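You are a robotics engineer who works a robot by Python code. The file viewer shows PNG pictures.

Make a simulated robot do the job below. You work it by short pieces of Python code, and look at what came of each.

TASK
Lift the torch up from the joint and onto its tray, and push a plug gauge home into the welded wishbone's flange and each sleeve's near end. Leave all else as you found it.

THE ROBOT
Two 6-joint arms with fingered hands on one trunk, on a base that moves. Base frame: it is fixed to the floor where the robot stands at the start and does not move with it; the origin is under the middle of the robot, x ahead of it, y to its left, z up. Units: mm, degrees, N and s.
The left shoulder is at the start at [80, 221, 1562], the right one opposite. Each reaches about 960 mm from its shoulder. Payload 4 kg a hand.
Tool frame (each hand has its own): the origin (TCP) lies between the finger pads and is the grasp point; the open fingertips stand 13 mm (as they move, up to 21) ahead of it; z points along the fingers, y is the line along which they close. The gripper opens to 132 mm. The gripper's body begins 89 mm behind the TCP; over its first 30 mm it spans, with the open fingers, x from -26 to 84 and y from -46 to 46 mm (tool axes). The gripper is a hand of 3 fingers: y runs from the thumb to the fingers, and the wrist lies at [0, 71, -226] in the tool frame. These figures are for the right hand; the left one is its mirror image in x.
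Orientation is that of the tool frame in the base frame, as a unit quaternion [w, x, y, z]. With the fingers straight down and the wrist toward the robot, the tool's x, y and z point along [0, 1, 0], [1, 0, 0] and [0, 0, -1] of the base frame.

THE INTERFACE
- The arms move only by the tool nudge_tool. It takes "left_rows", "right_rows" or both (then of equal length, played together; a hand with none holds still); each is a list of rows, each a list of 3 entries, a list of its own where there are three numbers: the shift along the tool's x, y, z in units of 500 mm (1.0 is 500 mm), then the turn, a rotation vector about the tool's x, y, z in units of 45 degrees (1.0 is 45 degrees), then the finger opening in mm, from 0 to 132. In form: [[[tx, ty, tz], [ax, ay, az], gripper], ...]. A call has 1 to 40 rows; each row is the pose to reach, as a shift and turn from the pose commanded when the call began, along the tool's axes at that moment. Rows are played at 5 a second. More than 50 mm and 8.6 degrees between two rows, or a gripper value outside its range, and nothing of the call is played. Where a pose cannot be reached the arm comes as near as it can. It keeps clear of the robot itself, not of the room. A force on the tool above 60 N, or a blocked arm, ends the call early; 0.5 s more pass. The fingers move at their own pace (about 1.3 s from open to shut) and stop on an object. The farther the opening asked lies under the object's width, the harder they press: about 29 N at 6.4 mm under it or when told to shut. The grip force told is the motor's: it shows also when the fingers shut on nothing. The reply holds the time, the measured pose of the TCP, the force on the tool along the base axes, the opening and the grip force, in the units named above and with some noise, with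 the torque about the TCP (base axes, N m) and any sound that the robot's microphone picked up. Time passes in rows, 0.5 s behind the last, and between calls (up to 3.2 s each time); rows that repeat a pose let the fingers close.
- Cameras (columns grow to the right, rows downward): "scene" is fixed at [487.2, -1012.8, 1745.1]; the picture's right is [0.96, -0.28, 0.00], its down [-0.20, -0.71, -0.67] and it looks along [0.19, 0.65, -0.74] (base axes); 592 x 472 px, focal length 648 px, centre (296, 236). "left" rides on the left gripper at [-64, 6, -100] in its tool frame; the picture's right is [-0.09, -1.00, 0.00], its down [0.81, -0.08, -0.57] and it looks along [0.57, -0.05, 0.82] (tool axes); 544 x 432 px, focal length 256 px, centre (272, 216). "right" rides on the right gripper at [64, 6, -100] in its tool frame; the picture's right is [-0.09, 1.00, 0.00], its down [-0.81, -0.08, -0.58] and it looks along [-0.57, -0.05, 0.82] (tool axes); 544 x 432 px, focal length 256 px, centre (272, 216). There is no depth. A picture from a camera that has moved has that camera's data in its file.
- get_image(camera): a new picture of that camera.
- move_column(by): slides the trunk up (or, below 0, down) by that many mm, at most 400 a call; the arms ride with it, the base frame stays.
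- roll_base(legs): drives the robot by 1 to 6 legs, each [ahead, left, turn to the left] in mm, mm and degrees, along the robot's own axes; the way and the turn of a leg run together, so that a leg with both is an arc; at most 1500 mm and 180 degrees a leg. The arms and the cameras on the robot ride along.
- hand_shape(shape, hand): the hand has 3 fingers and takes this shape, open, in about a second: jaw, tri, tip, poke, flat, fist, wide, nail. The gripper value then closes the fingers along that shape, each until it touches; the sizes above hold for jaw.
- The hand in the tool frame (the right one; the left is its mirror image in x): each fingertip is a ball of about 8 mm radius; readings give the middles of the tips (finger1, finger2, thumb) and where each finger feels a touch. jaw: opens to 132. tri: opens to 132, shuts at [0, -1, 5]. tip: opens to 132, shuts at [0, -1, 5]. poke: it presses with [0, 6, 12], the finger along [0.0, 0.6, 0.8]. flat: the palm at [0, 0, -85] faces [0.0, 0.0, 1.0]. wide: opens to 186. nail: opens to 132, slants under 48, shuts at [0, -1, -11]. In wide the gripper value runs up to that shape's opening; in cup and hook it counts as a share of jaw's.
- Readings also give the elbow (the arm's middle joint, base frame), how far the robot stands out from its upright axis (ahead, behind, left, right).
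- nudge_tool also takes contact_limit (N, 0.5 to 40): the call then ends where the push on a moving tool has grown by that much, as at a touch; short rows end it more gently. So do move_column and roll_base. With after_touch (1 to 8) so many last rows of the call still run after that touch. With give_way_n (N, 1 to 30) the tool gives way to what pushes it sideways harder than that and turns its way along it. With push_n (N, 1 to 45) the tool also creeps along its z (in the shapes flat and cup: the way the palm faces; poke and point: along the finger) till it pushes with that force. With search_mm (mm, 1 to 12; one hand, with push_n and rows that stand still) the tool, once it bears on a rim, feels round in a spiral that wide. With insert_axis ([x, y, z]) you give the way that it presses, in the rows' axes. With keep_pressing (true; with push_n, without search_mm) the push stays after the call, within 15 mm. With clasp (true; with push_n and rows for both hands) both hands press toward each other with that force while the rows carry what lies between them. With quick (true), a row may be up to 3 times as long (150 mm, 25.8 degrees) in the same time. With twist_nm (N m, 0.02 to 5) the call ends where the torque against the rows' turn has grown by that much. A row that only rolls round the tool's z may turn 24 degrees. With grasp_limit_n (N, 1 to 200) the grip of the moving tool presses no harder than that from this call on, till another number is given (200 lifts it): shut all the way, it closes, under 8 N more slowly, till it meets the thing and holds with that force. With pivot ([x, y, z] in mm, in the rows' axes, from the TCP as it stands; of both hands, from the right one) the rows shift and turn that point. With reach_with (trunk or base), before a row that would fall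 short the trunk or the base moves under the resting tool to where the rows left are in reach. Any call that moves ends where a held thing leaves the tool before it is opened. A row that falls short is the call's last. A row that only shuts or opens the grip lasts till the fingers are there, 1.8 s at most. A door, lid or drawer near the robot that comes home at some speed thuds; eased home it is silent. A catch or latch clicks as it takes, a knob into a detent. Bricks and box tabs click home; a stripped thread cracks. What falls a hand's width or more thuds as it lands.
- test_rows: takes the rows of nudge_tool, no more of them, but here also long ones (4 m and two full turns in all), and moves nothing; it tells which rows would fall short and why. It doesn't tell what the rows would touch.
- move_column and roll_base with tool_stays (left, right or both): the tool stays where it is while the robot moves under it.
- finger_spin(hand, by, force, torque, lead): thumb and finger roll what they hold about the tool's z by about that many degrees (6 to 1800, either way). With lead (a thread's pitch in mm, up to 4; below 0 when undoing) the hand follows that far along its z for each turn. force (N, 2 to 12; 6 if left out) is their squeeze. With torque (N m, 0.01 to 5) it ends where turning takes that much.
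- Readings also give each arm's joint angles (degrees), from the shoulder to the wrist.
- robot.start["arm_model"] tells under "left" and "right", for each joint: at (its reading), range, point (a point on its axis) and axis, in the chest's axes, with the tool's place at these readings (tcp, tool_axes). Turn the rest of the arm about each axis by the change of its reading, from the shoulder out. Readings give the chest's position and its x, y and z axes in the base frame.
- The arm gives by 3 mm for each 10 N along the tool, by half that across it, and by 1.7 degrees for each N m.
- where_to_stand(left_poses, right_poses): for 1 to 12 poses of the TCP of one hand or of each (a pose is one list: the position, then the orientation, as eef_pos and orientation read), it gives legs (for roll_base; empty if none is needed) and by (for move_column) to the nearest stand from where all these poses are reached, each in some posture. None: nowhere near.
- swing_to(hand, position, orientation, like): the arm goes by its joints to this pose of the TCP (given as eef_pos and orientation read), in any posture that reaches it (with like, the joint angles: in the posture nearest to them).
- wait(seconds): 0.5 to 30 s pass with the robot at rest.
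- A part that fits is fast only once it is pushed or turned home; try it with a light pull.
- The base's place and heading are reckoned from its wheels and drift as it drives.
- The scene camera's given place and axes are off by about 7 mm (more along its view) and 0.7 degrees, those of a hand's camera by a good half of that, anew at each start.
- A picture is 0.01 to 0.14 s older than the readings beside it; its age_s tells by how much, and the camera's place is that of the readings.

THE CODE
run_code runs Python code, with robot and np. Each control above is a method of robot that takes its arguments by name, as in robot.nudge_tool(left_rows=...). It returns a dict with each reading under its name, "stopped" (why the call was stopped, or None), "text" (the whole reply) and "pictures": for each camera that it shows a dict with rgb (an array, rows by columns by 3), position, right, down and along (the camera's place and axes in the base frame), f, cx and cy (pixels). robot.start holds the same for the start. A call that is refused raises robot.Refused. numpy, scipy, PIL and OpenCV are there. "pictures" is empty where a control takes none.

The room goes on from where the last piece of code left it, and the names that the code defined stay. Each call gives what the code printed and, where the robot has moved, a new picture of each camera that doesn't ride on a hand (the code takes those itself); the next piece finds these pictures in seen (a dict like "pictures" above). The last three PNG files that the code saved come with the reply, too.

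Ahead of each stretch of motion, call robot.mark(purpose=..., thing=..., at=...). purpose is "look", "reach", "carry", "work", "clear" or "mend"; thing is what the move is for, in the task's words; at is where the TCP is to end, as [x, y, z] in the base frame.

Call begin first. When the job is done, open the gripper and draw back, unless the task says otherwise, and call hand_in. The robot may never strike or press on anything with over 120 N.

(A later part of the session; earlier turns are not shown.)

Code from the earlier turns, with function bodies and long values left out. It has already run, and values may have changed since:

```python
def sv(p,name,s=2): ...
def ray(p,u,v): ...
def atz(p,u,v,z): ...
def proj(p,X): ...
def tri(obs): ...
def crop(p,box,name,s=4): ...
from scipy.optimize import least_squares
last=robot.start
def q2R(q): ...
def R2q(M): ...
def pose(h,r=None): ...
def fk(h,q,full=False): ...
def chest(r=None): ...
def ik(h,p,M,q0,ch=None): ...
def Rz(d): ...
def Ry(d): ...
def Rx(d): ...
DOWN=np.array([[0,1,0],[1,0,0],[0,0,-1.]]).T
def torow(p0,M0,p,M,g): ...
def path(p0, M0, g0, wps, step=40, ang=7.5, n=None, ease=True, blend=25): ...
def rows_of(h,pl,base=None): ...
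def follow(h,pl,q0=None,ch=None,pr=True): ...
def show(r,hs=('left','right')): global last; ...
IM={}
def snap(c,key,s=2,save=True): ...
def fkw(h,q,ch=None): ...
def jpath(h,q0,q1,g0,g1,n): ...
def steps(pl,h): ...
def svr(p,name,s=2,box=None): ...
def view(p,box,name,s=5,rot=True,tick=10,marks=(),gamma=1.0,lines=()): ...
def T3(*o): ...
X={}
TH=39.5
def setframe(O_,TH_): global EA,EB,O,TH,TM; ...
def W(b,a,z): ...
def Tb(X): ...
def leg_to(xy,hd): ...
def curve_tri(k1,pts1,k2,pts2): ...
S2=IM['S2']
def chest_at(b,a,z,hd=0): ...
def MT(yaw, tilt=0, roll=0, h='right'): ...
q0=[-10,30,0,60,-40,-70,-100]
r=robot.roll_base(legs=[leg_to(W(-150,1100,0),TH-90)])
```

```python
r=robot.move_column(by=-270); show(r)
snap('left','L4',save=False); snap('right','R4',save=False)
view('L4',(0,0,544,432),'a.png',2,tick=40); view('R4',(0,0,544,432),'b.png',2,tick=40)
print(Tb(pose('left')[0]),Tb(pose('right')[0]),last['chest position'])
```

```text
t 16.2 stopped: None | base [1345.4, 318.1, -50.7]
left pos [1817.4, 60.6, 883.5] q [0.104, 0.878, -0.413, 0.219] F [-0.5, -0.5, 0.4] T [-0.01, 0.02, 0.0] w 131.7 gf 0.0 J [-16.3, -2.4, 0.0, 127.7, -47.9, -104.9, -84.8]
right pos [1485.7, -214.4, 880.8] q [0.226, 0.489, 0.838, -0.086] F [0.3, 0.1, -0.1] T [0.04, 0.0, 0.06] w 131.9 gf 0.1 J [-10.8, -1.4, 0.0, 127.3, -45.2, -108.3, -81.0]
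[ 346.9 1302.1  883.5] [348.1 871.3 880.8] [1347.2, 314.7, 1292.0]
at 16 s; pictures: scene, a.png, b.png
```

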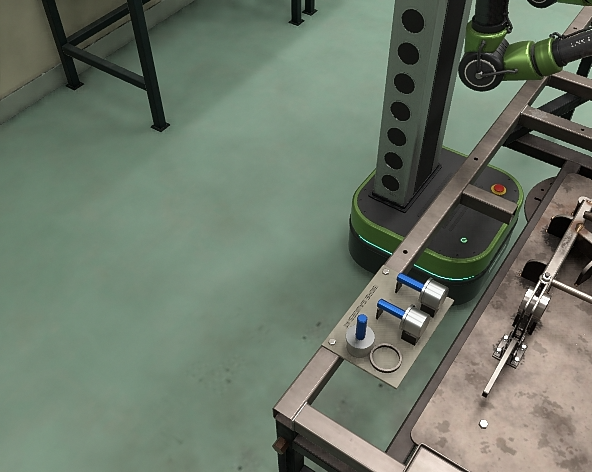

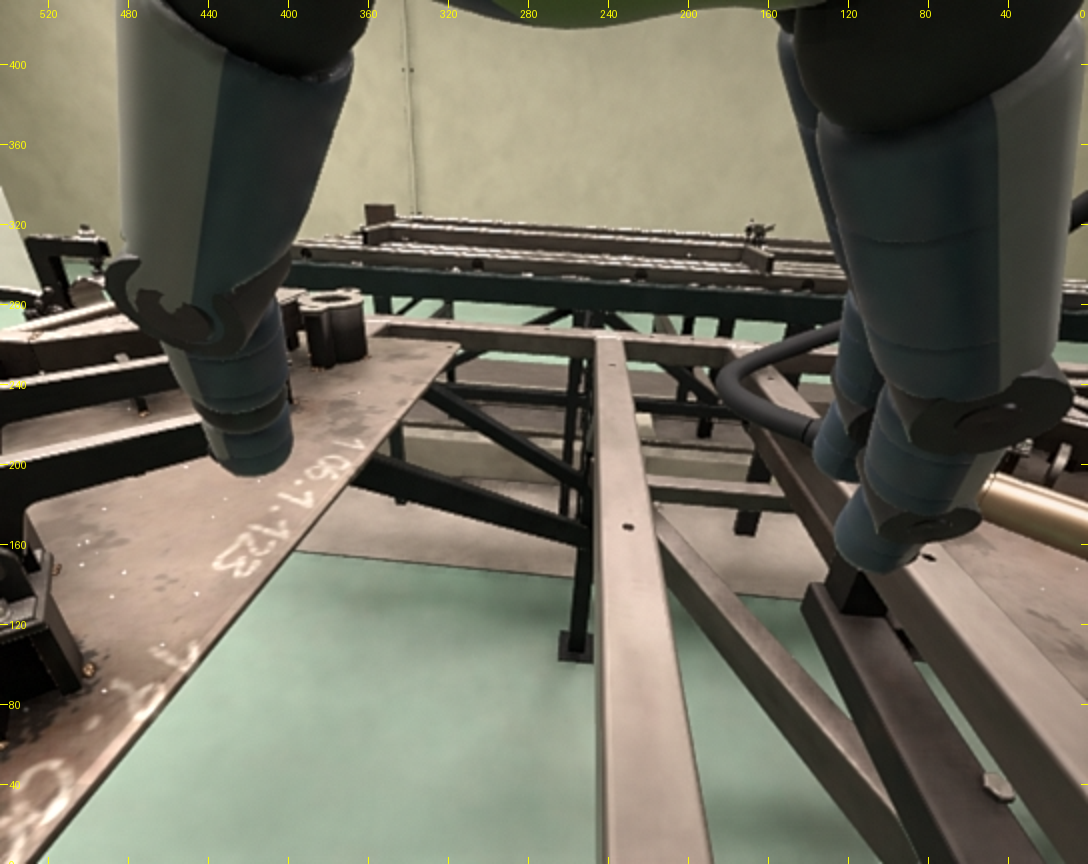

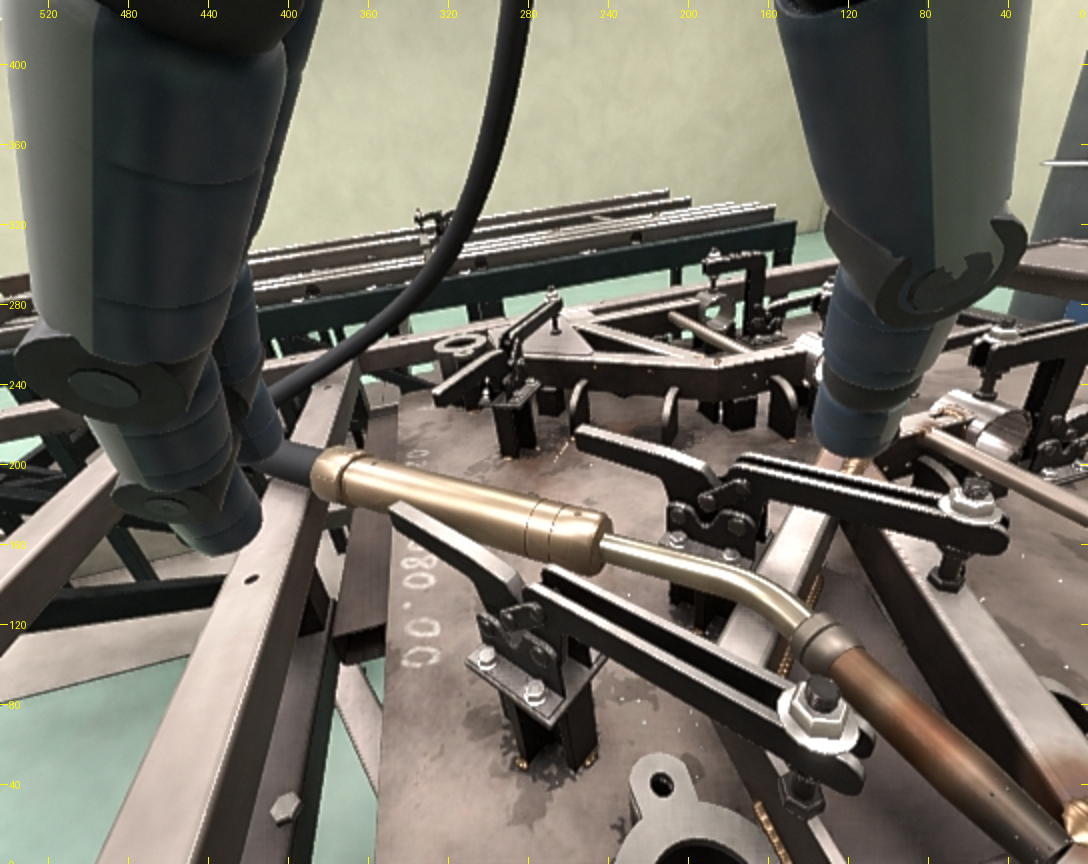

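```python
view('R3',(200,0,380,130),'a.png',6); view('R4',(220,110,420,230),'b.png',6); view('R4',(0,0,240,180),'c.png',5)
```

```text
at 16 s; pictures: a.png, b.png, c.png
```

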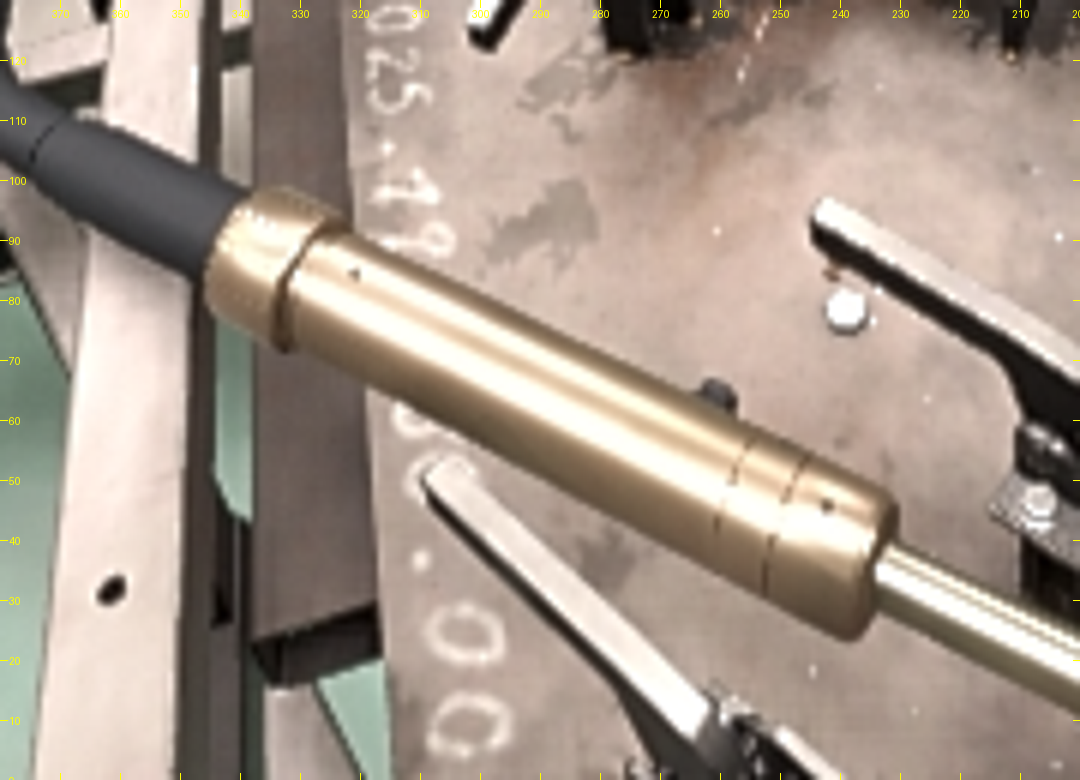

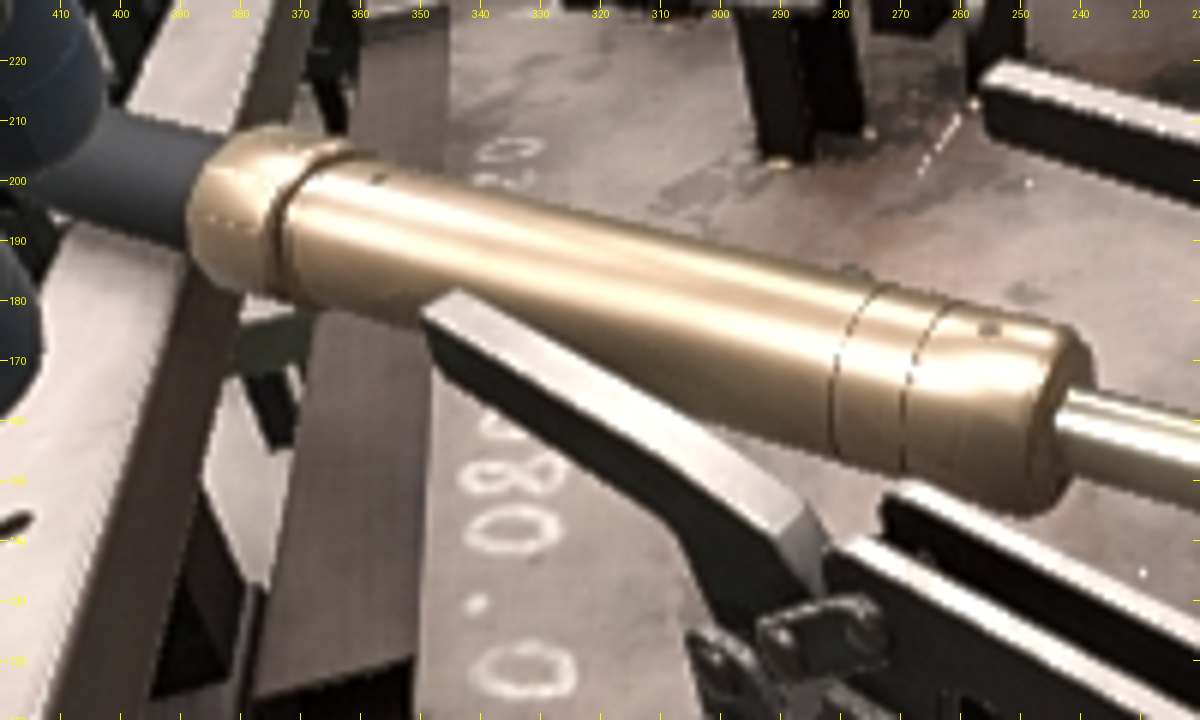

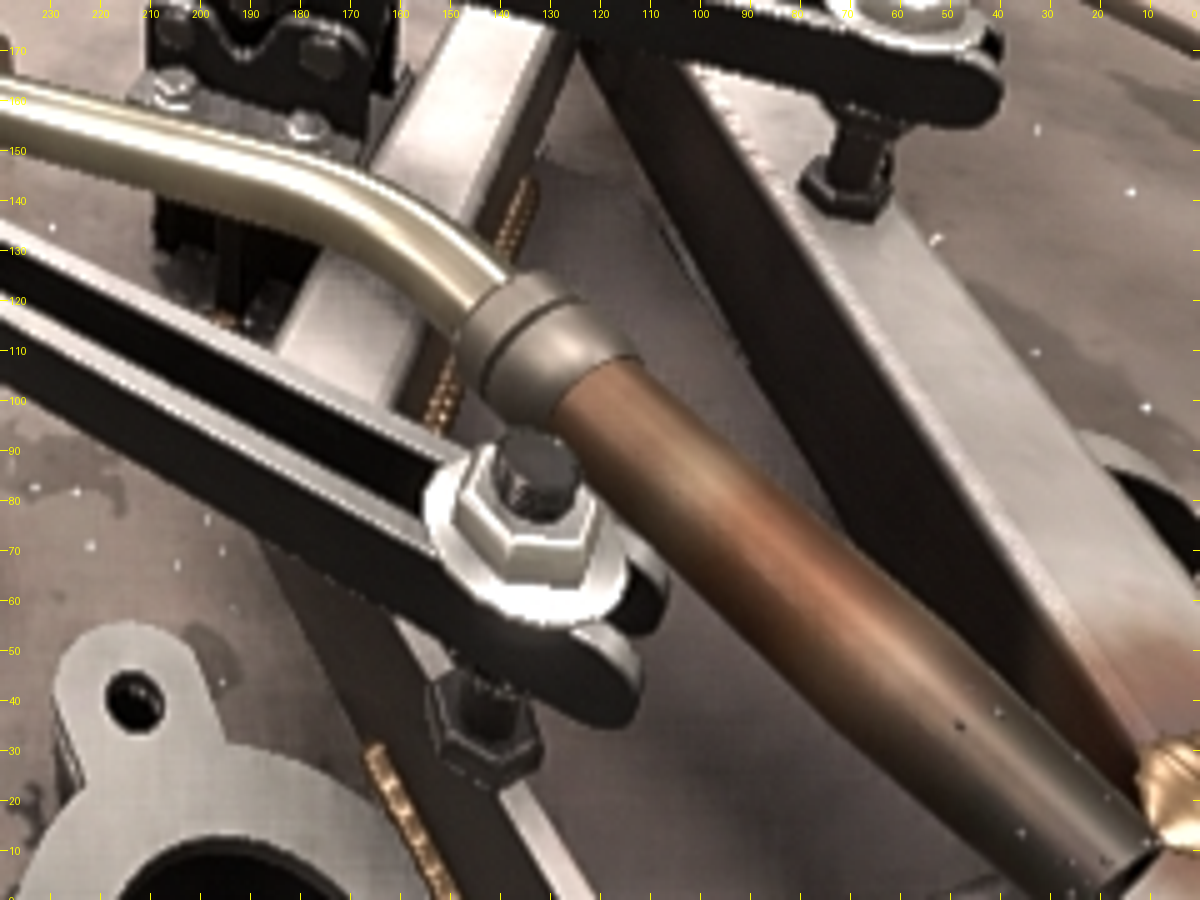

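```python
pts=dict(
 dotR=[('R3',321,84.3),('R4',357,200.5)],
 dotF=[('R3',242.2,45.8),('R4',255.2,175.2)],
 cl1end=[('R3',307.5,51.5),('R4',346.5,180)],
 cl2end=[('R3',243,96),('R4',254.5,218.3)],
 rhole=[('R3',361.7,31.7),('R4',418.3,142.7)],
 neck0=[('R3',233,35.5),('R4',242.5,160.5)],
 collar=[('R3',334,85),('R4',374,195.5)],
 trig=[('R3',260.5,64.5),('R4',278,184)],
 cl2scr=[('R3',112,31.5),('R4',55.5,190)],
)
for k,o in pts.items():
    X[k],e=T3(*o); print(k,Tb(X[k]),e)
print(T3(('L3',137.7,40.7),('L4',79.5,153.3)), Tb(T3(('L3',137.7,40.7),('L4',79.5,153.3))[0]))
print(Tb(T3(('L3',137.7,40.7),('L4',79.5,153.3),('R3',361.7,31.7),('R4',418.3,142.7))[0]))
for nm,k,u,v,z in [('tip','R4',12,2,732),('neckcol','R4',133,110,730),('ear','R4',213,39.7,685),('weld','R4',0,18,720)]:
    print(nm,Tb(atz(IM[k],u,v,z)))
# handle diameter
def depth(k,x): return (x-IM[k]['position'])@IM[k]['along']
print(depth('R4',X['dotF'])*31/256, depth('R3',X['dotF'])*23/256)
```

```text
dotR [594.3 955.9 760. ] [array([-0.1,  0.1]), array([ 0.2, -0. ])]
dotF [482.9 832.8 756.2] [array([ 0.3, -0. ]), array([-0.4,  0.1])]
cl1end [517.2 936.3 769.7] [array([ 0.1, -0. ]), array([-0.1,  0. ])]
cl2end [563.7 805.4 768.4] [array([ 0.5, -0. ]), array([-0.6,  0.1])]
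rhole [ 541.1 1040.9  723.9] [array([ 0., -0.]), array([-0.,  0.])]
neck0 [472.1 821.9 739.1] [array([ 0.4, -0. ]), array([-0.6,  0. ])]
collar [613.8 984.8 748. ] [array([ 0.4, -0.2]), array([-0.6,  0.2])]
trig [530.5 852.  743. ] [array([ 0., -0.]), array([-0.,  0.])]
cl2scr [393.4 668.3 787.5] [array([-0.4, -0.3]), array([0.8, 0.2])]
(array([1742.2, -252.5,  717.2]), [array([0.6, 0.5]), array([-1. , -0.4])]) [ 540.7 1044.9  717.2]
[ 543.5 1043.5  717.6]
tip [289.9 738.1 732. ]
neckcol [379.7 749.9 730. ]
ear [368.  834.9 685. ]
weld [296.9 713.1 720. ]
36.29489337898267 38.30199174815572
at 16 s; pictures: none, as the robot has not moved
```

```python
def go(h,wps,dry=False,step=40,ang=7.5,n=None,ease=True,blend=25,g0=None,base=None,**kw):
    p0,M0=base or pose(h)
    g0=GC[h] if g0 is None else g0
    pl=path(p0,M0,g0,wps,step=step,ang=ang,n=n,ease=ease,blend=blend)
    rows=rows_of(h,pl,(p0,M0))
    q=np.array(last[h+'_joint angles']); worst=0
    for p,M,g in pl:
        q,e=ik(h,p,M,q); worst=max(worst,e)
    if dry or worst>2:
        print('rows',len(rows),'worst',worst,'q',q); 
        if dry: return pl
        raise RuntimeError('IK')
    r=robot.nudge_tool(**{h+'_rows':rows},**kw); GC[h]=wps[-1][2]
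    show(r,(h,)); print('  table pos',Tb(pose(h)[0]),' aim',Tb(wps[-1][0]))
    return r
GC={'left':132,'right':132}
Mg=MT(137.8,10)
G=W(572.6,933,735)
pre=G-Mg[:,2]*105
robot.mark(purpose="reach",thing="torch",at=[float(x) for x in G])
go('right',[(pre,Mg,76)],step=32)
snap('right','R5',save=False); snap('left','L5',save=False)
view('R5',(0,0,544,432),'a.png',2,tick=40,marks=[X['dotR'],X['dotF'],X['cl1end'],G])
```

```text
t 19.3 stopped: None | base [1345.4, 318.2, -50.7]
right pos [1657.7, -345.7, 836.9] q [0.085, 0.024, 0.996, -0.004] F [0.1, 0.0, 0.5] T [0.01, -0.02, -0.01] w 75.1 gf 0.1 J [-6.2, 29.3, 0.0, 79.9, -24.2, -75.5, -129.0]
  >> right joints allow a turn about the tool's z of: [80.0, -30.0]
  table pos [558.8 920.5 836.9]  aim [560.4 919.5 838.4]
at 19 s; pictures: scene, a.png
```

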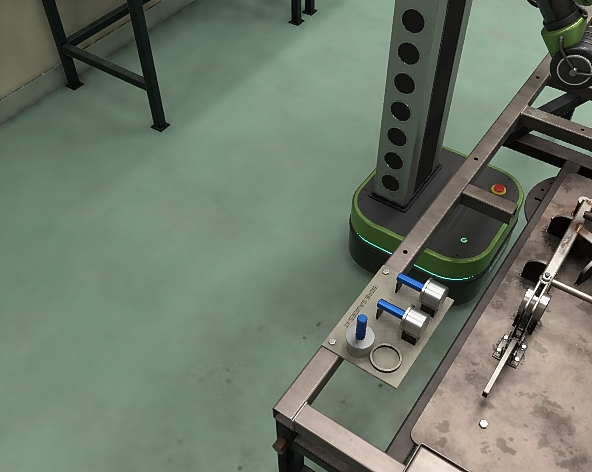

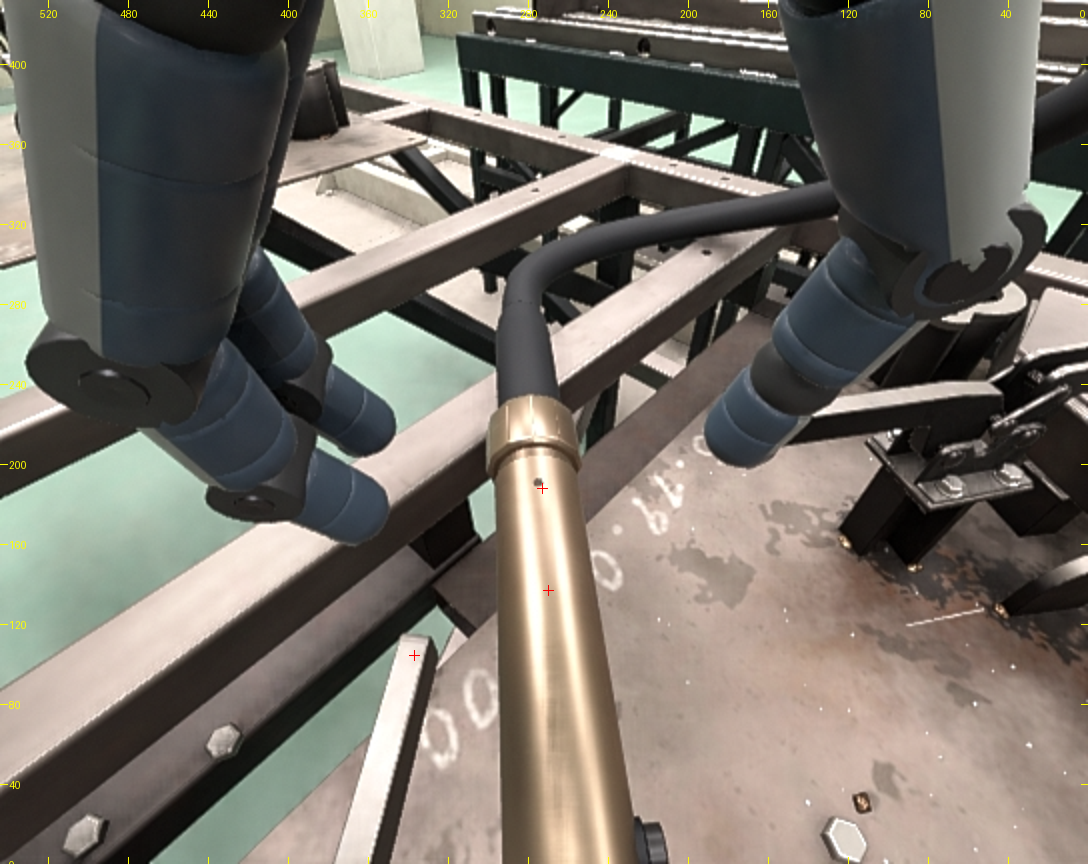

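```python
view('R5',(230,80,370,240),'a.png',6)
for k,o in dict(dotR=[('R3',321,84.3),('R4',357,200.5),('R5',275,191)],cl1end=[('R3',307.5,51.5),('R4',346.5,180),('R5',336.5,114)]).items():
    X[k],e=T3(*o); print(k,Tb(X[k]),e)
    x,e=T3(*o[1:]); print(Tb(x),e)
p0,M0=pose('right')
for k in ('dotR','cl1end','dotF','trig'): print(k,M0.T@(X[k]-p0))
# handle axis from silhouette edges in R5
def edge_plane(k,a,b):
    o,d1=ray(IM[k],*a); _,d2=ray(IM[k],*b); n=np.cross(d1,d2); return o,n/np.linalg.norm(n)
for a,b in [((295.5,190),(293.5,10)),((254,190),(227.5,30))]:
    o,n=edge_plane('R5',a,b); print(M0.T@n, (G-o)@n)
for a,b in [((365,203),(275,183))],[((360,178.5),(270,151.5))]:
    pass
```

```text
dotR [593.8 956.5 761.4] [array([0.3, 0.2]), array([0.9, 0.5]), array([-1. , -2.4])]
[594.6 957.  761. ] [array([1.1, 0.4]), array([-1.1, -1.8])]
cl1end [519.5 937.9 768.9] [array([1.1, 0.7]), array([1.1, 0.2]), array([-1.4, -5.6])]
[520.7 939.  768.7] [array([1.9, 0.4]), array([-2. , -3.2])]
dotR [-36.7  -1.4  83. ]
cl1end [24.8 41.1 64.6]
dotF [128.   -2.5  59.9]
trig [ 84.6 -24.7  80.8]
[-0.   1.  -0.1] -19.900577726957838
[0.  1.  0.1] 19.277138452206955
Traceback (most recent call last):
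  File "code20", line 13, in <module>
    for a,b in [((365,203),(275,183))],[((360,178.5),(270,151.5))]:
        ^^^
ValueError: not enough values to unpack (expected 2, got 1)
at 19 s; pictures: a.png
```

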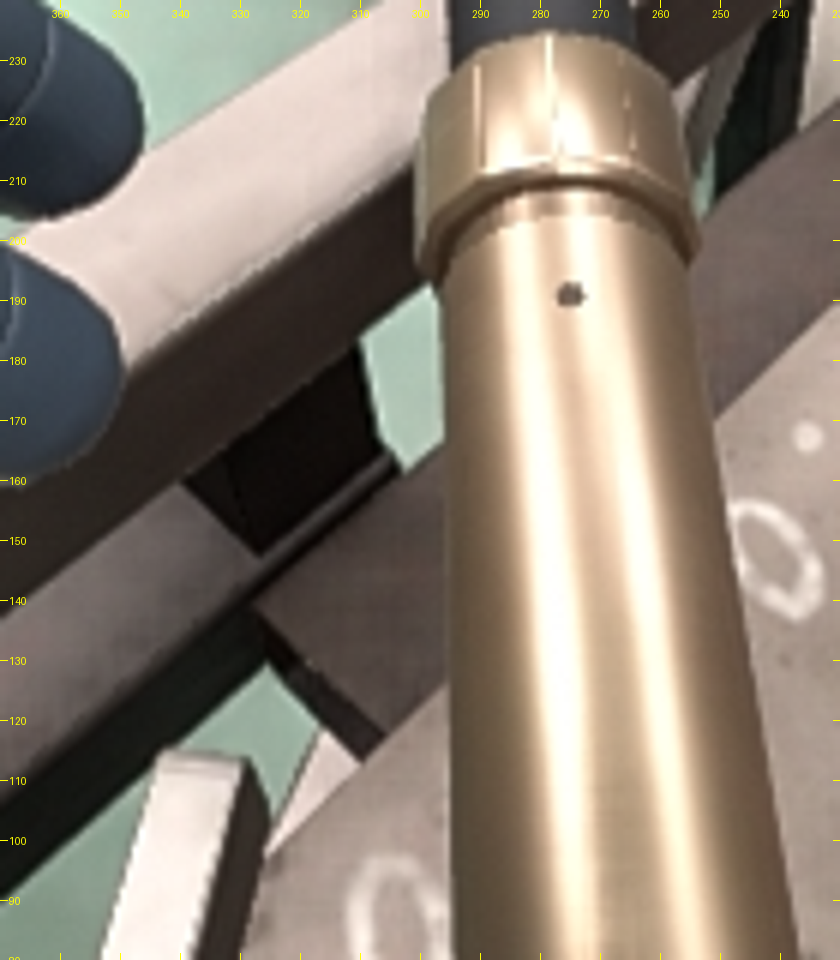

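```python
print(last['right_fingertips'])
tdir=TM@np.array([0.671,0.741,0])
G2=G+tdir*11; G2[2]=742
robot.mark(purpose="reach",thing="torch",at=[float(x) for x in G2])
r=go('right',[(G2-Mg[:,2]*55,Mg,70),(G2,Mg,66)],step=18,contact_limit=8)
snap('right','R6',save=False)
view('R6',(0,0,544,432),'a.png',2,tick=40)
print(last['right_fingertips'])
```

```text
[[12.1, 45.4, 6.6], [-12.3, 45.8, 6.2], [0.0, -47.2, 4.2]]
t 23.9 stopped: None | base [1345.4, 318.2, -50.7]
right pos [1688.6, -349.1, 742.4] q [0.09, 0.021, 0.996, 0.001] F [-0.4, -0.2, 0.0] T [-0.01, 0.01, -0.03] w 66.4 gf 0.0 J [-7.8, 32.7, 0.0, 58.4, -27.4, -59.7, -119.4]
  >> right joints allow a turn about the tool's z of: [60.0, -40.0]
  table pos [581.1 942.1 742.4]  aim [580.  941.2 742. ]
[[12.3, 41.3, 6.4], [-11.8, 41.4, 6.2], [0.2, -41.8, 3.9]]
at 24 s; pictures: scene, a.png
```

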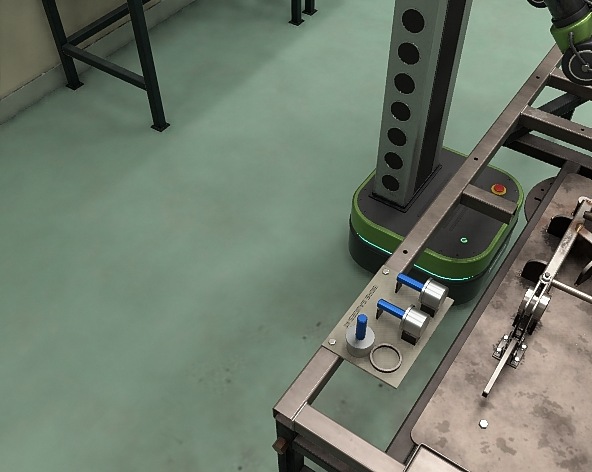

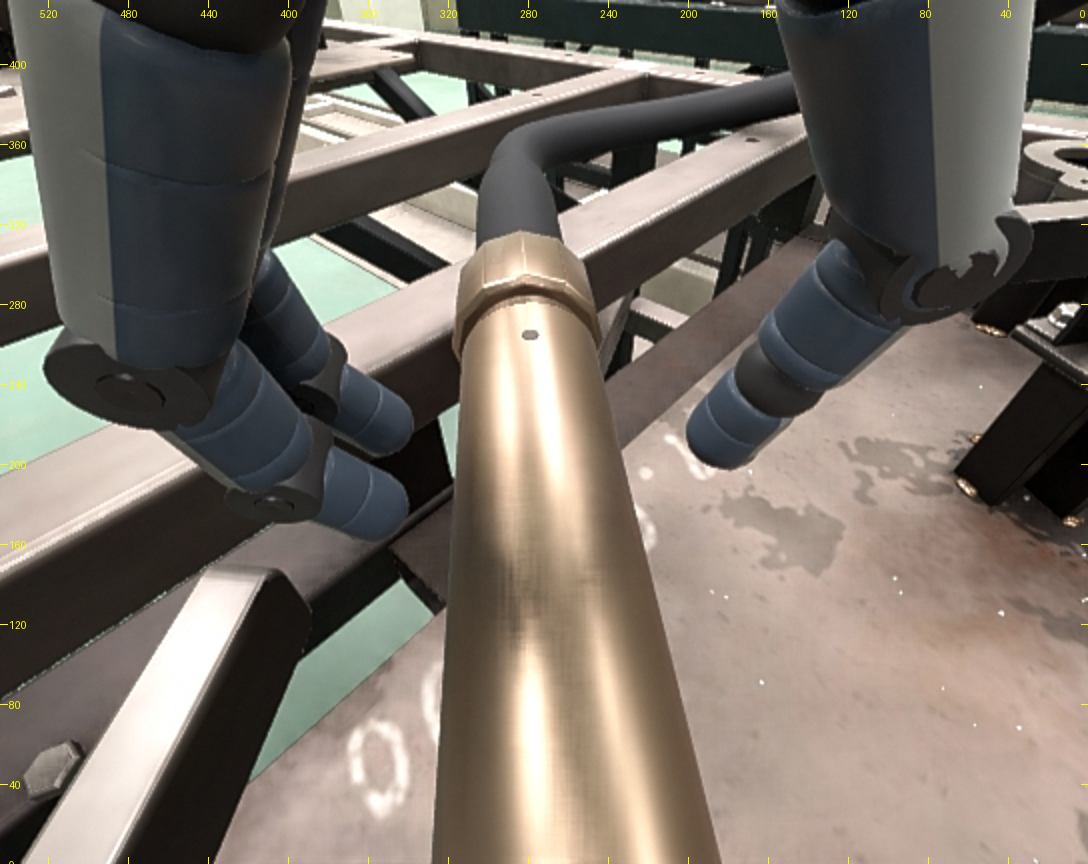

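```python
p0,M0=pose('right')
x,e=T3(('R5',275,191),('R6',279,264.6)); print(Tb(x),e,M0.T@(x-p0))
x,e=T3(('R4',357,200.5),('R5',275,191),('R6',279,264.6)); print(Tb(x),e,M0.T@(x-p0))
# cylinder fit from silhouettes in R3,R4,R5,R6
edges={'R5':[(295.5,190),(294.5,100),(254,190),(240,100)],'R6':[(314,240),(327,10),(241,240),(186.5,10)],
 'R4':[(355,201.7),(285,184.7),(360,178),(270,151.7)],'R3':[(320,91),(270,64.5),(325,68),(260,33.5)]}
def cyl_res(x,keys):
    c=G2+M0@np.array([0,x[0],x[1]]); d=M0@np.array([1,x[2],x[3]]); d/=np.linalg.norm(d)
    res=[]
    for k in keys:
        for u,v in edges[k]:
            o,r_=ray(IM[k],u,v); n=np.cross(d,r_); n/=np.linalg.norm(n); res.append(abs((o-c)@n)-x[4])
    return res
for keys in (['R5','R6'],['R3','R4','R5','R6']):
    s=least_squares(cyl_res,[0,0,0,-.17,19],args=(keys,)); print(np.round(s.x,2).tolist(),s.fun)
view('R6',(0,0,544,432),'a.png',2,tick=40,marks=[p0+M0@np.array(t) for t in last['right_fingertips']])
```

```text
[595.8 958.9 760.7] [array([-0.5,  0.1]), array([ 0.9, -0.1])] [-25.2   0.3 -14. ]
[594.5 957.  761.4] [array([1.2, 0.7]), array([-1.1, -1.5]), array([ 0.1, -1.4])] [-23.1   0.1 -15.2]
[0.3, -1.58, 0.02, -0.15, 18.54] [-0.1  0.6 -0.1 -0.5 -0.1 -0.4  0.2  0.4]
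[0.24, 1.51, 0.02, -0.18, 18.55] [ 1.7 -1.5  1.1 -0.4 -0.9 -1.3 -0.3 -1.5  0.2  0.7  0.4 -0.2  0.6 -0.3
  1.   0.7]
at 24 s; pictures: a.png
```

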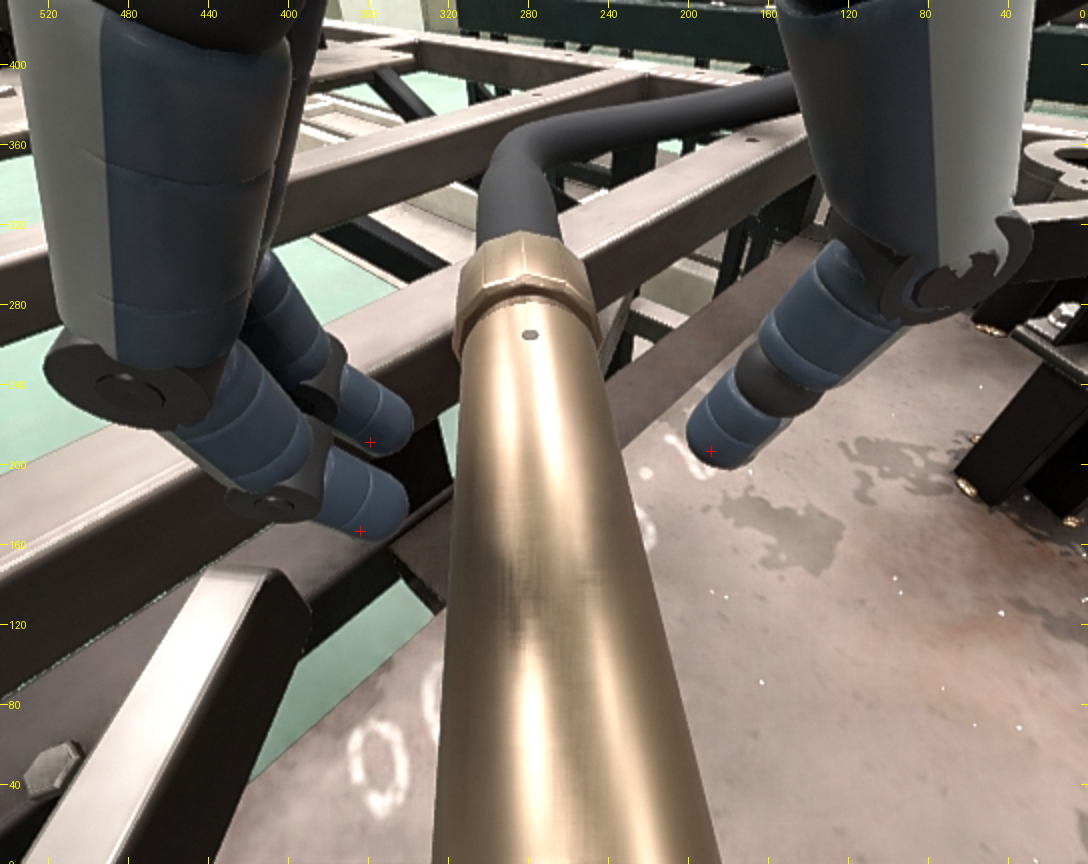

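```python
def grip(h,g,shift=(0,0,0),n=1,**kw):
    r=robot.nudge_tool(**{h+'_rows':[[[s/500 for s in shift],[0,0,0],g]]*n},**kw); GC[h]=g; show(r,(h,)); print(last[h+'_fingertips']); return r
r=robot.nudge_tool(right_rows=[[[0,1/500,3/500],[0,0,0],56],[[0,1/500,3/500],[0,0,0],0]]); GC['right']=0; show(r,('right',)); print(r['right_fingertips'])
snap('right','R7',save=False); view('R7',(0,0,544,432),'a.png',2,tick=40)
```

```text
t 26.5 stopped: None | base [1345.4, 318.2, -50.7]
right pos [1688.3, -347.5, 739.9] q [0.089, 0.021, 0.996, 0.003] F [0.4, 1.7, -1.4] T [0.09, -0.03, 0.01] w 34.1 gf 28.6 J [-7.9, 32.7, 0.0, 57.9, -27.4, -59.3, -119.1]
  >> right_touch: [[11.4, 21.0, 4.2], [-11.5, 20.9, 5.3], [0.2, -17.4, 2.4]]
  >> right joints allow a turn about the tool's z of: [60.0, -40.0]
[[11.8, 25.6, 5.4], [-11.5, 25.9, 5.2], [-0.5, -22.2, 2.7]]
at 26 s; pictures: scene, a.png
```

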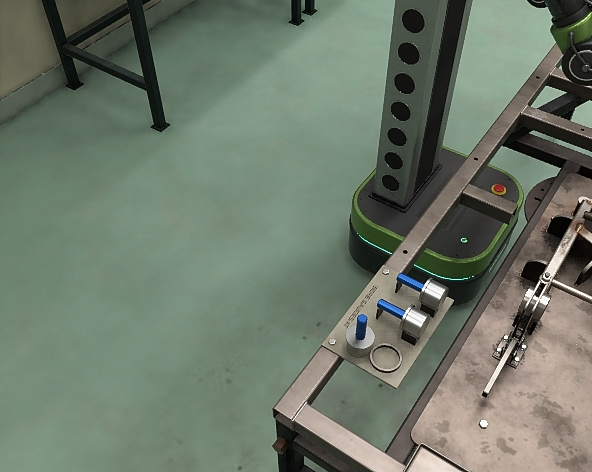

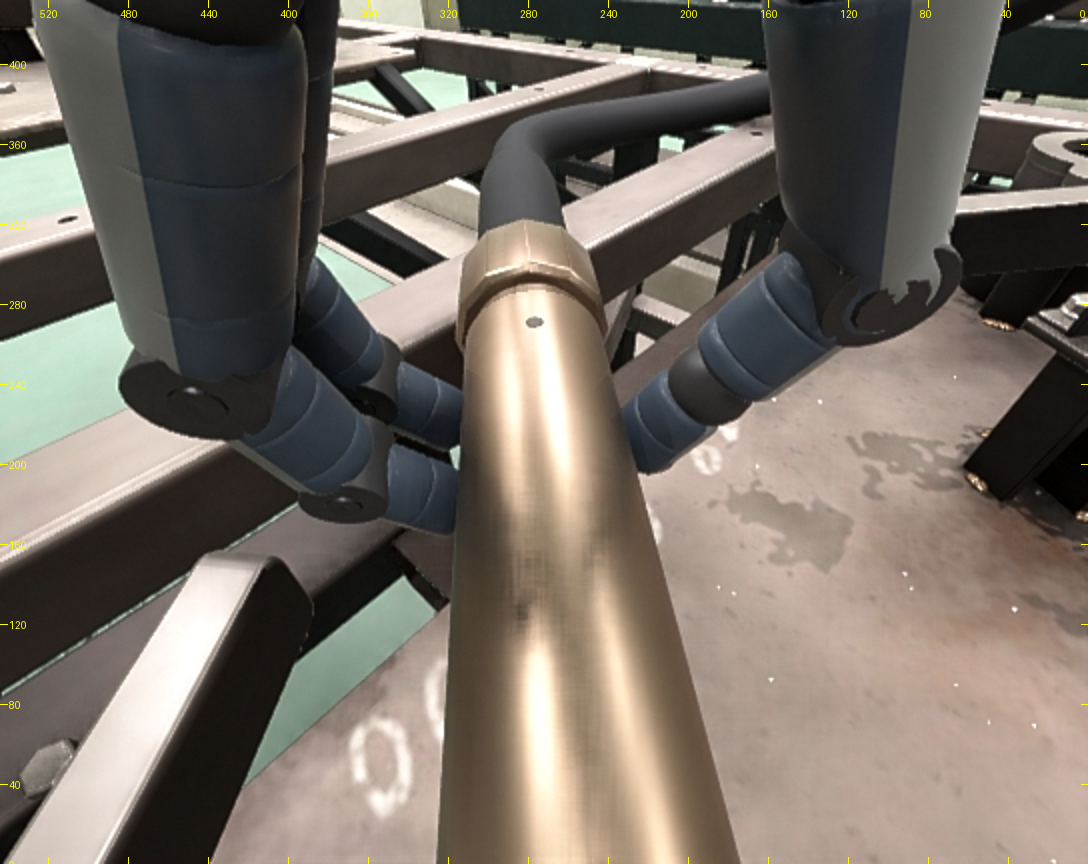

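```python
p0,M0=pose('right'); Pgr,Mgr=p0,M0
robot.mark(purpose="carry",thing="torch",at=[float(x) for x in p0+[0,0,250]])
r=go('right',[(p0+[0,0,45],M0,0)],step=10)
print(last['right_fingertips'])
snap('right','R8',save=False); snap('left','L8',save=False); view('R8',(0,0,544,432),'a.png',2,tick=40); view('L8',(0,0,544,432),'b.png',2,tick=40)
```

```text
t 28.2 stopped: None | base [1345.4, 318.2, -50.7]
right pos [1687.2, -349.2, 786.2] q [0.089, 0.022, 0.996, 0.003] F [-1.0, 0.3, -13.5] T [0.13, 0.0, -0.04] w 33.3 gf 29.3 J [-7.8, 32.1, 0.0, 66.8, -25.5, -66.9, -123.2]
  >> right_touch: [[11.6, 21.1, 5.4], [-10.9, 20.1, 5.2], [-0.3, -18.4, 2.4]]
  >> right joints allow a turn about the tool's z of: [80.0, -40.0]
  table pos [580.3 941.  786.2]  aim [579.7 942.9 784.9]
[[11.8, 25.6, 5.4], [-11.7, 24.9, 4.4], [-0.5, -22.2, 2.7]]
at 28 s; pictures: scene, a.png, b.png
```

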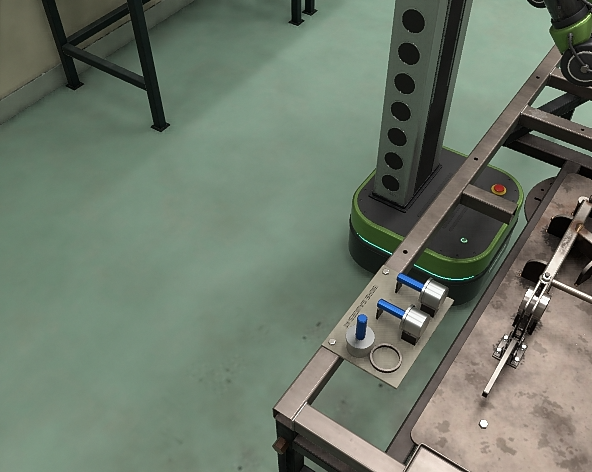

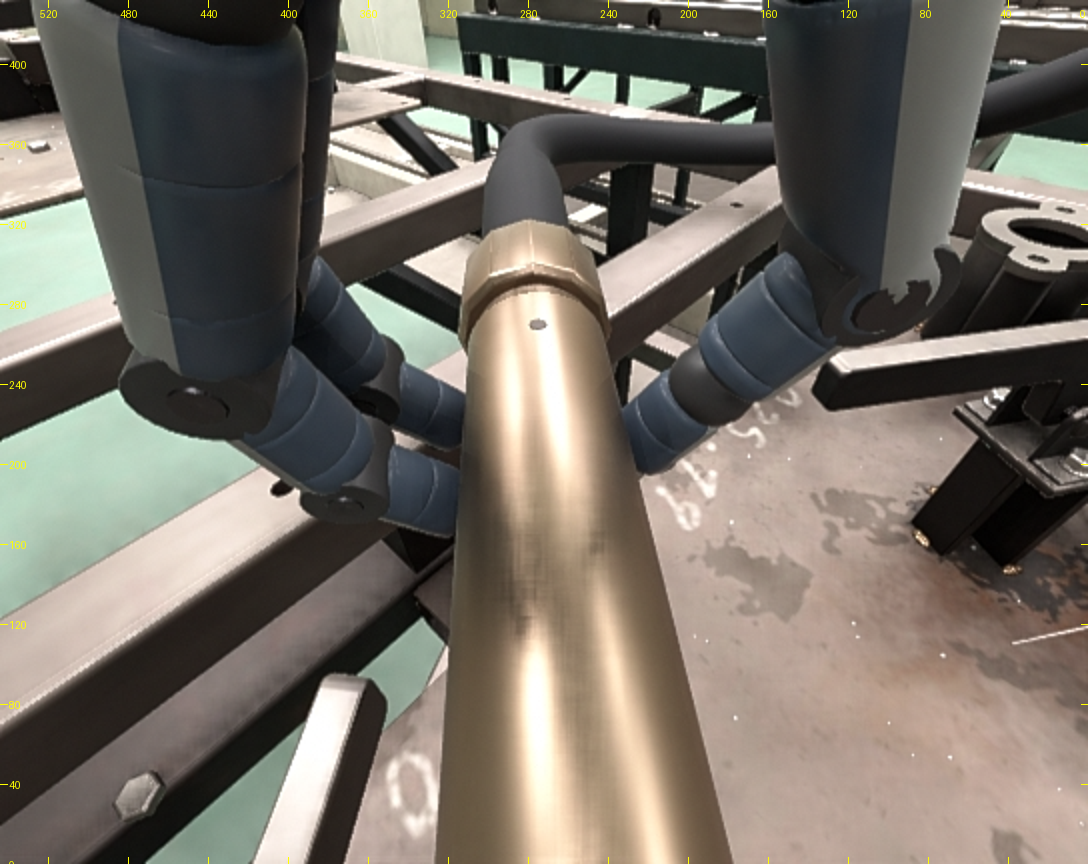

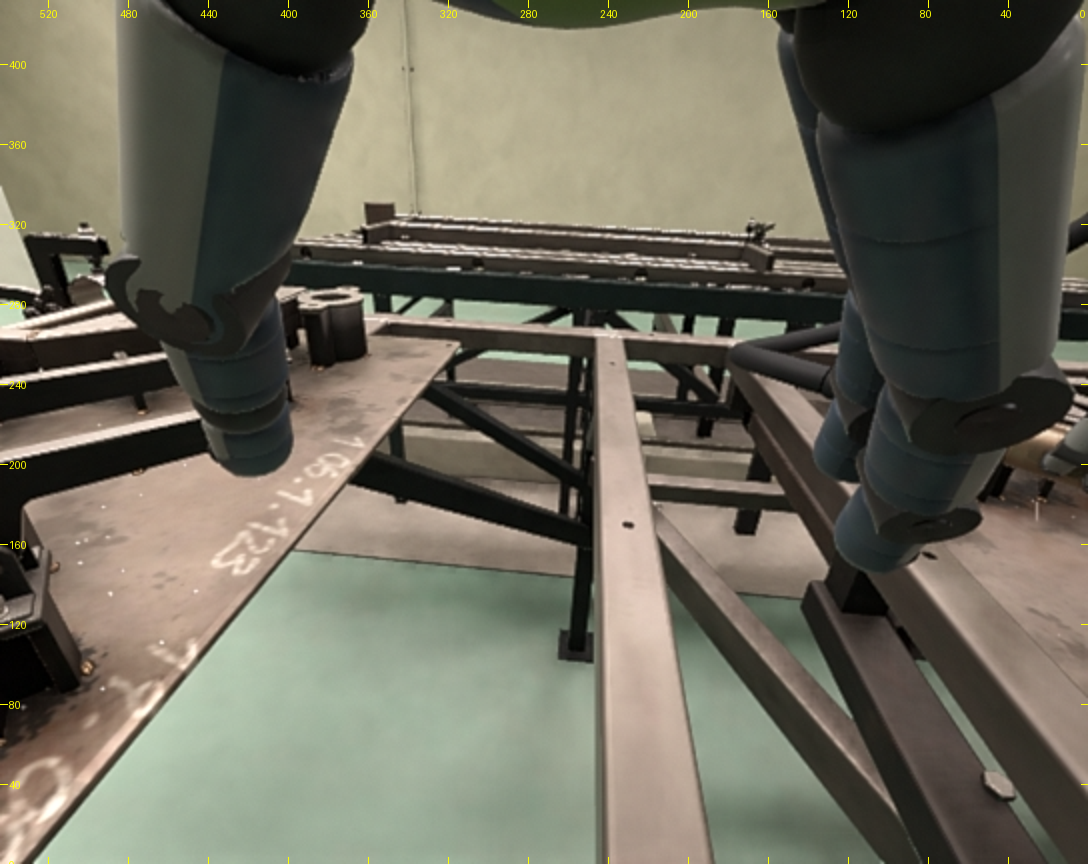

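```python
p0,M0=pose('right')
Mt=TM@Rz(97-137.8)@TM.T@Mgr
robot.mark(purpose="carry",thing="torch",at=[float(x) for x in W(615,-5,765)])
r=go('right',[(p0+[0,0,95],M0,0),(W(585,760,1020),Mt,0)],step=24,ang=4.5,blend=40)
print(last['right_fingertips'])
snap('right','R9',save=False); snap('left','L9',save=False); view('R9',(0,0,544,432),'a.png',2,tick=40); view('L9',(0,0,544,432),'b.png',2,tick=40)
```

```text
t 30.9 stopped: stopped in row 11 (right hand): the held thing left the tool; the commanded pose is now the measured one | base [1345.4, 318.1, -50.7]
right pos [1630.9, -396.9, 943.3] q [0.09, 0.166, 0.982, -0.013] F [-0.1, 0.4, -0.2] T [-0.04, 0.01, 0.0] w 4.5 gf 0.0 J [-2.5, 38.9, 0.0, 81.8, -29.5, -90.7, -123.4]
  >> right joints allow a turn about the tool's z of: [50.0, -50.0]
  >> heard: thud
  >> stopped in row 11 (right hand): the held thing left the tool; the commanded pose is now the measured one
  table pos [581.3 867.2 943.3]  aim [ 585.  760. 1020.]
[[12.2, 9.2, 4.6], [-12.1, 9.9, 4.6], [-0.2, -11.3, 4.0]]
at 31 s; pictures: scene, a.png, b.png
```

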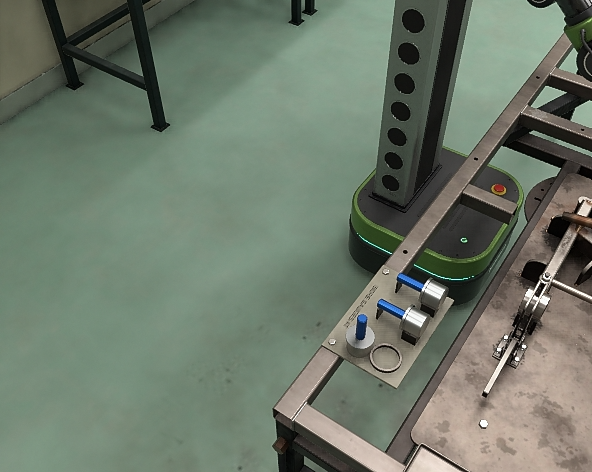

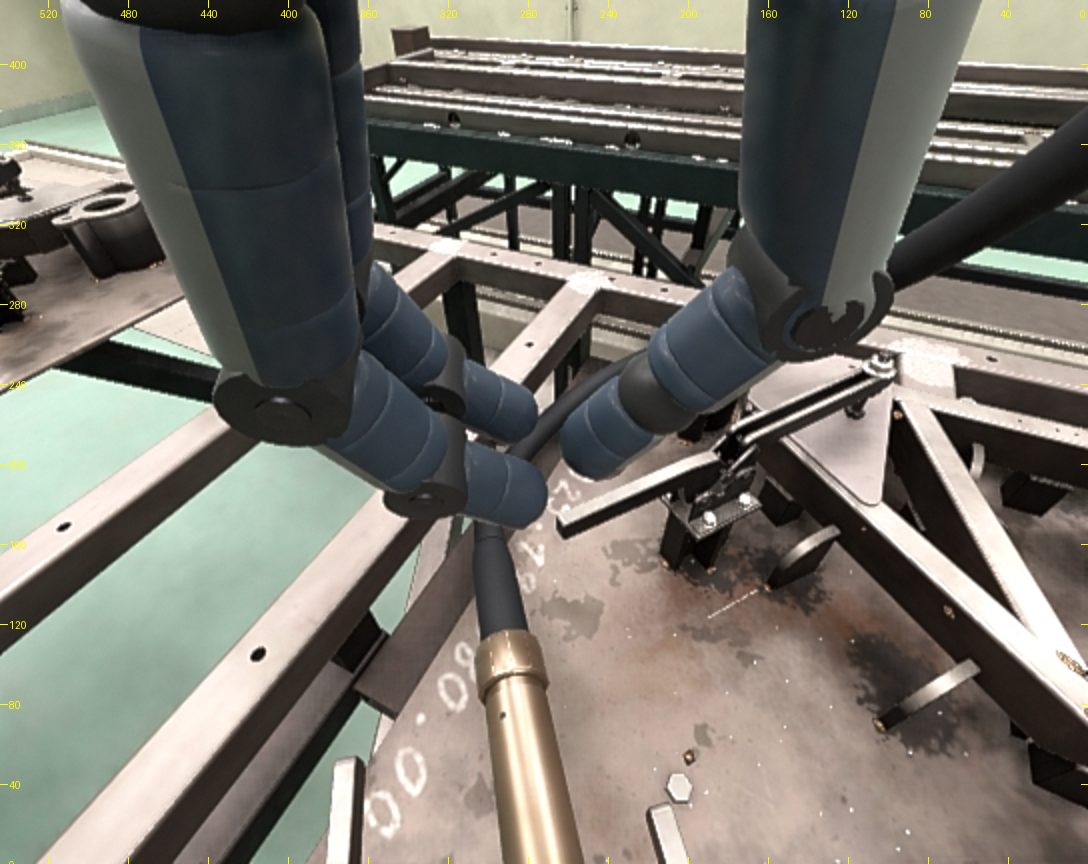

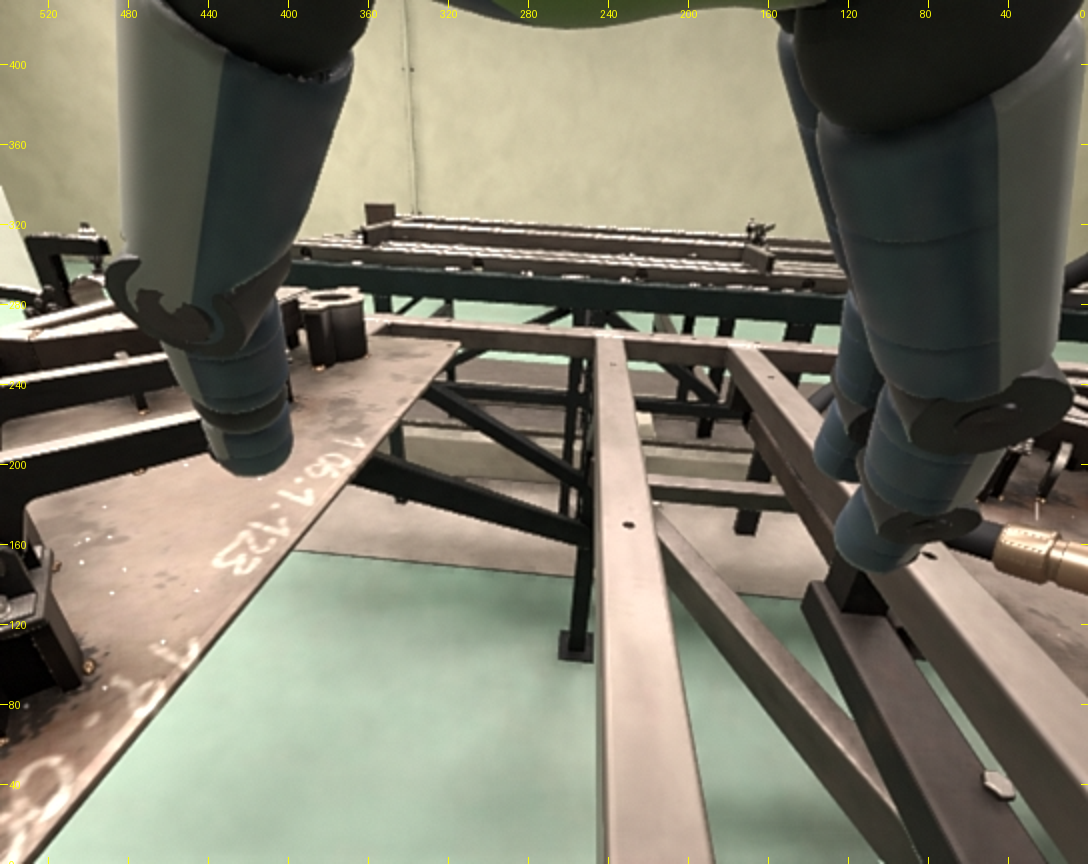

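```python
IM['S9']=seen['scene']
view('S9',(492,160,592,340),'a.png',6,rot=False)
view('R9',(190,0,380,200),'b.png',5); view('L9',(0,120,120,200),'c.png',8)
print(r['text'])
```

```text
t: 30.9
left_eef_pos: [1818.2, 59.4, 881.8]
left_orientation: [0.104, 0.878, -0.413, 0.219]
left_force: [-0.4, 0.2, 0.8]
left_ft_torque: [-0.01, 0.0, -0.05]
left_width: 131.7
left_grip_force: 0.0
left_shape: jaw
left_fingertips: [[-11.5, 73.6, 5.9], [12.6, 73.6, 5.2], [-0.4, -74.9, 4.0]]
left_joint angles: [-16.4, -2.7, 0.0, 127.7, -47.9, -104.8, -84.5]
left_elbow: [1575.0, 377.1, 916.1]
right_eef_pos: [1630.9, -396.9, 943.3]
right_orientation: [0.09, 0.166, 0.982, -0.013]
right_force: [-0.1, 0.4, -0.2]
right_ft_torque: [-0.04, 0.01, 0.0]
right_width: 4.5
right_grip_force: 0.0
right_shape: jaw
right_fingertips: [[12.2, 9.2, 4.6], [-12.1, 9.9, 4.6], [-0.2, -11.3, 4.0]]
right_joint angles: [-2.5, 38.9, 0.0, 81.8, -29.5, -90.7, -123.4]
right_elbow: [1403.9, -80.0, 1025.1]
right joints allow a turn about the tool's z of: [50.0, -50.0]
trunk travel left (down, up): [-546.0, 294.0]
robot x, y, heading: [1345.4, 318.1, -50.7]
stands out: [766.0, 290.0, 310.0, 295.0]
chest position: [1348.9, 315.0, 1293.2]
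chest axes: [[0.6345, -0.7729, -0.0026], [0.7729, 0.6345, -0.0003], [0.0019, -0.0018, 1.0]]
heard: thud
stopped in row 11 (right hand): the held thing left the tool; the commanded pose is now the measured one
at 31 s; pictures: a.png, b.png, c.png
```

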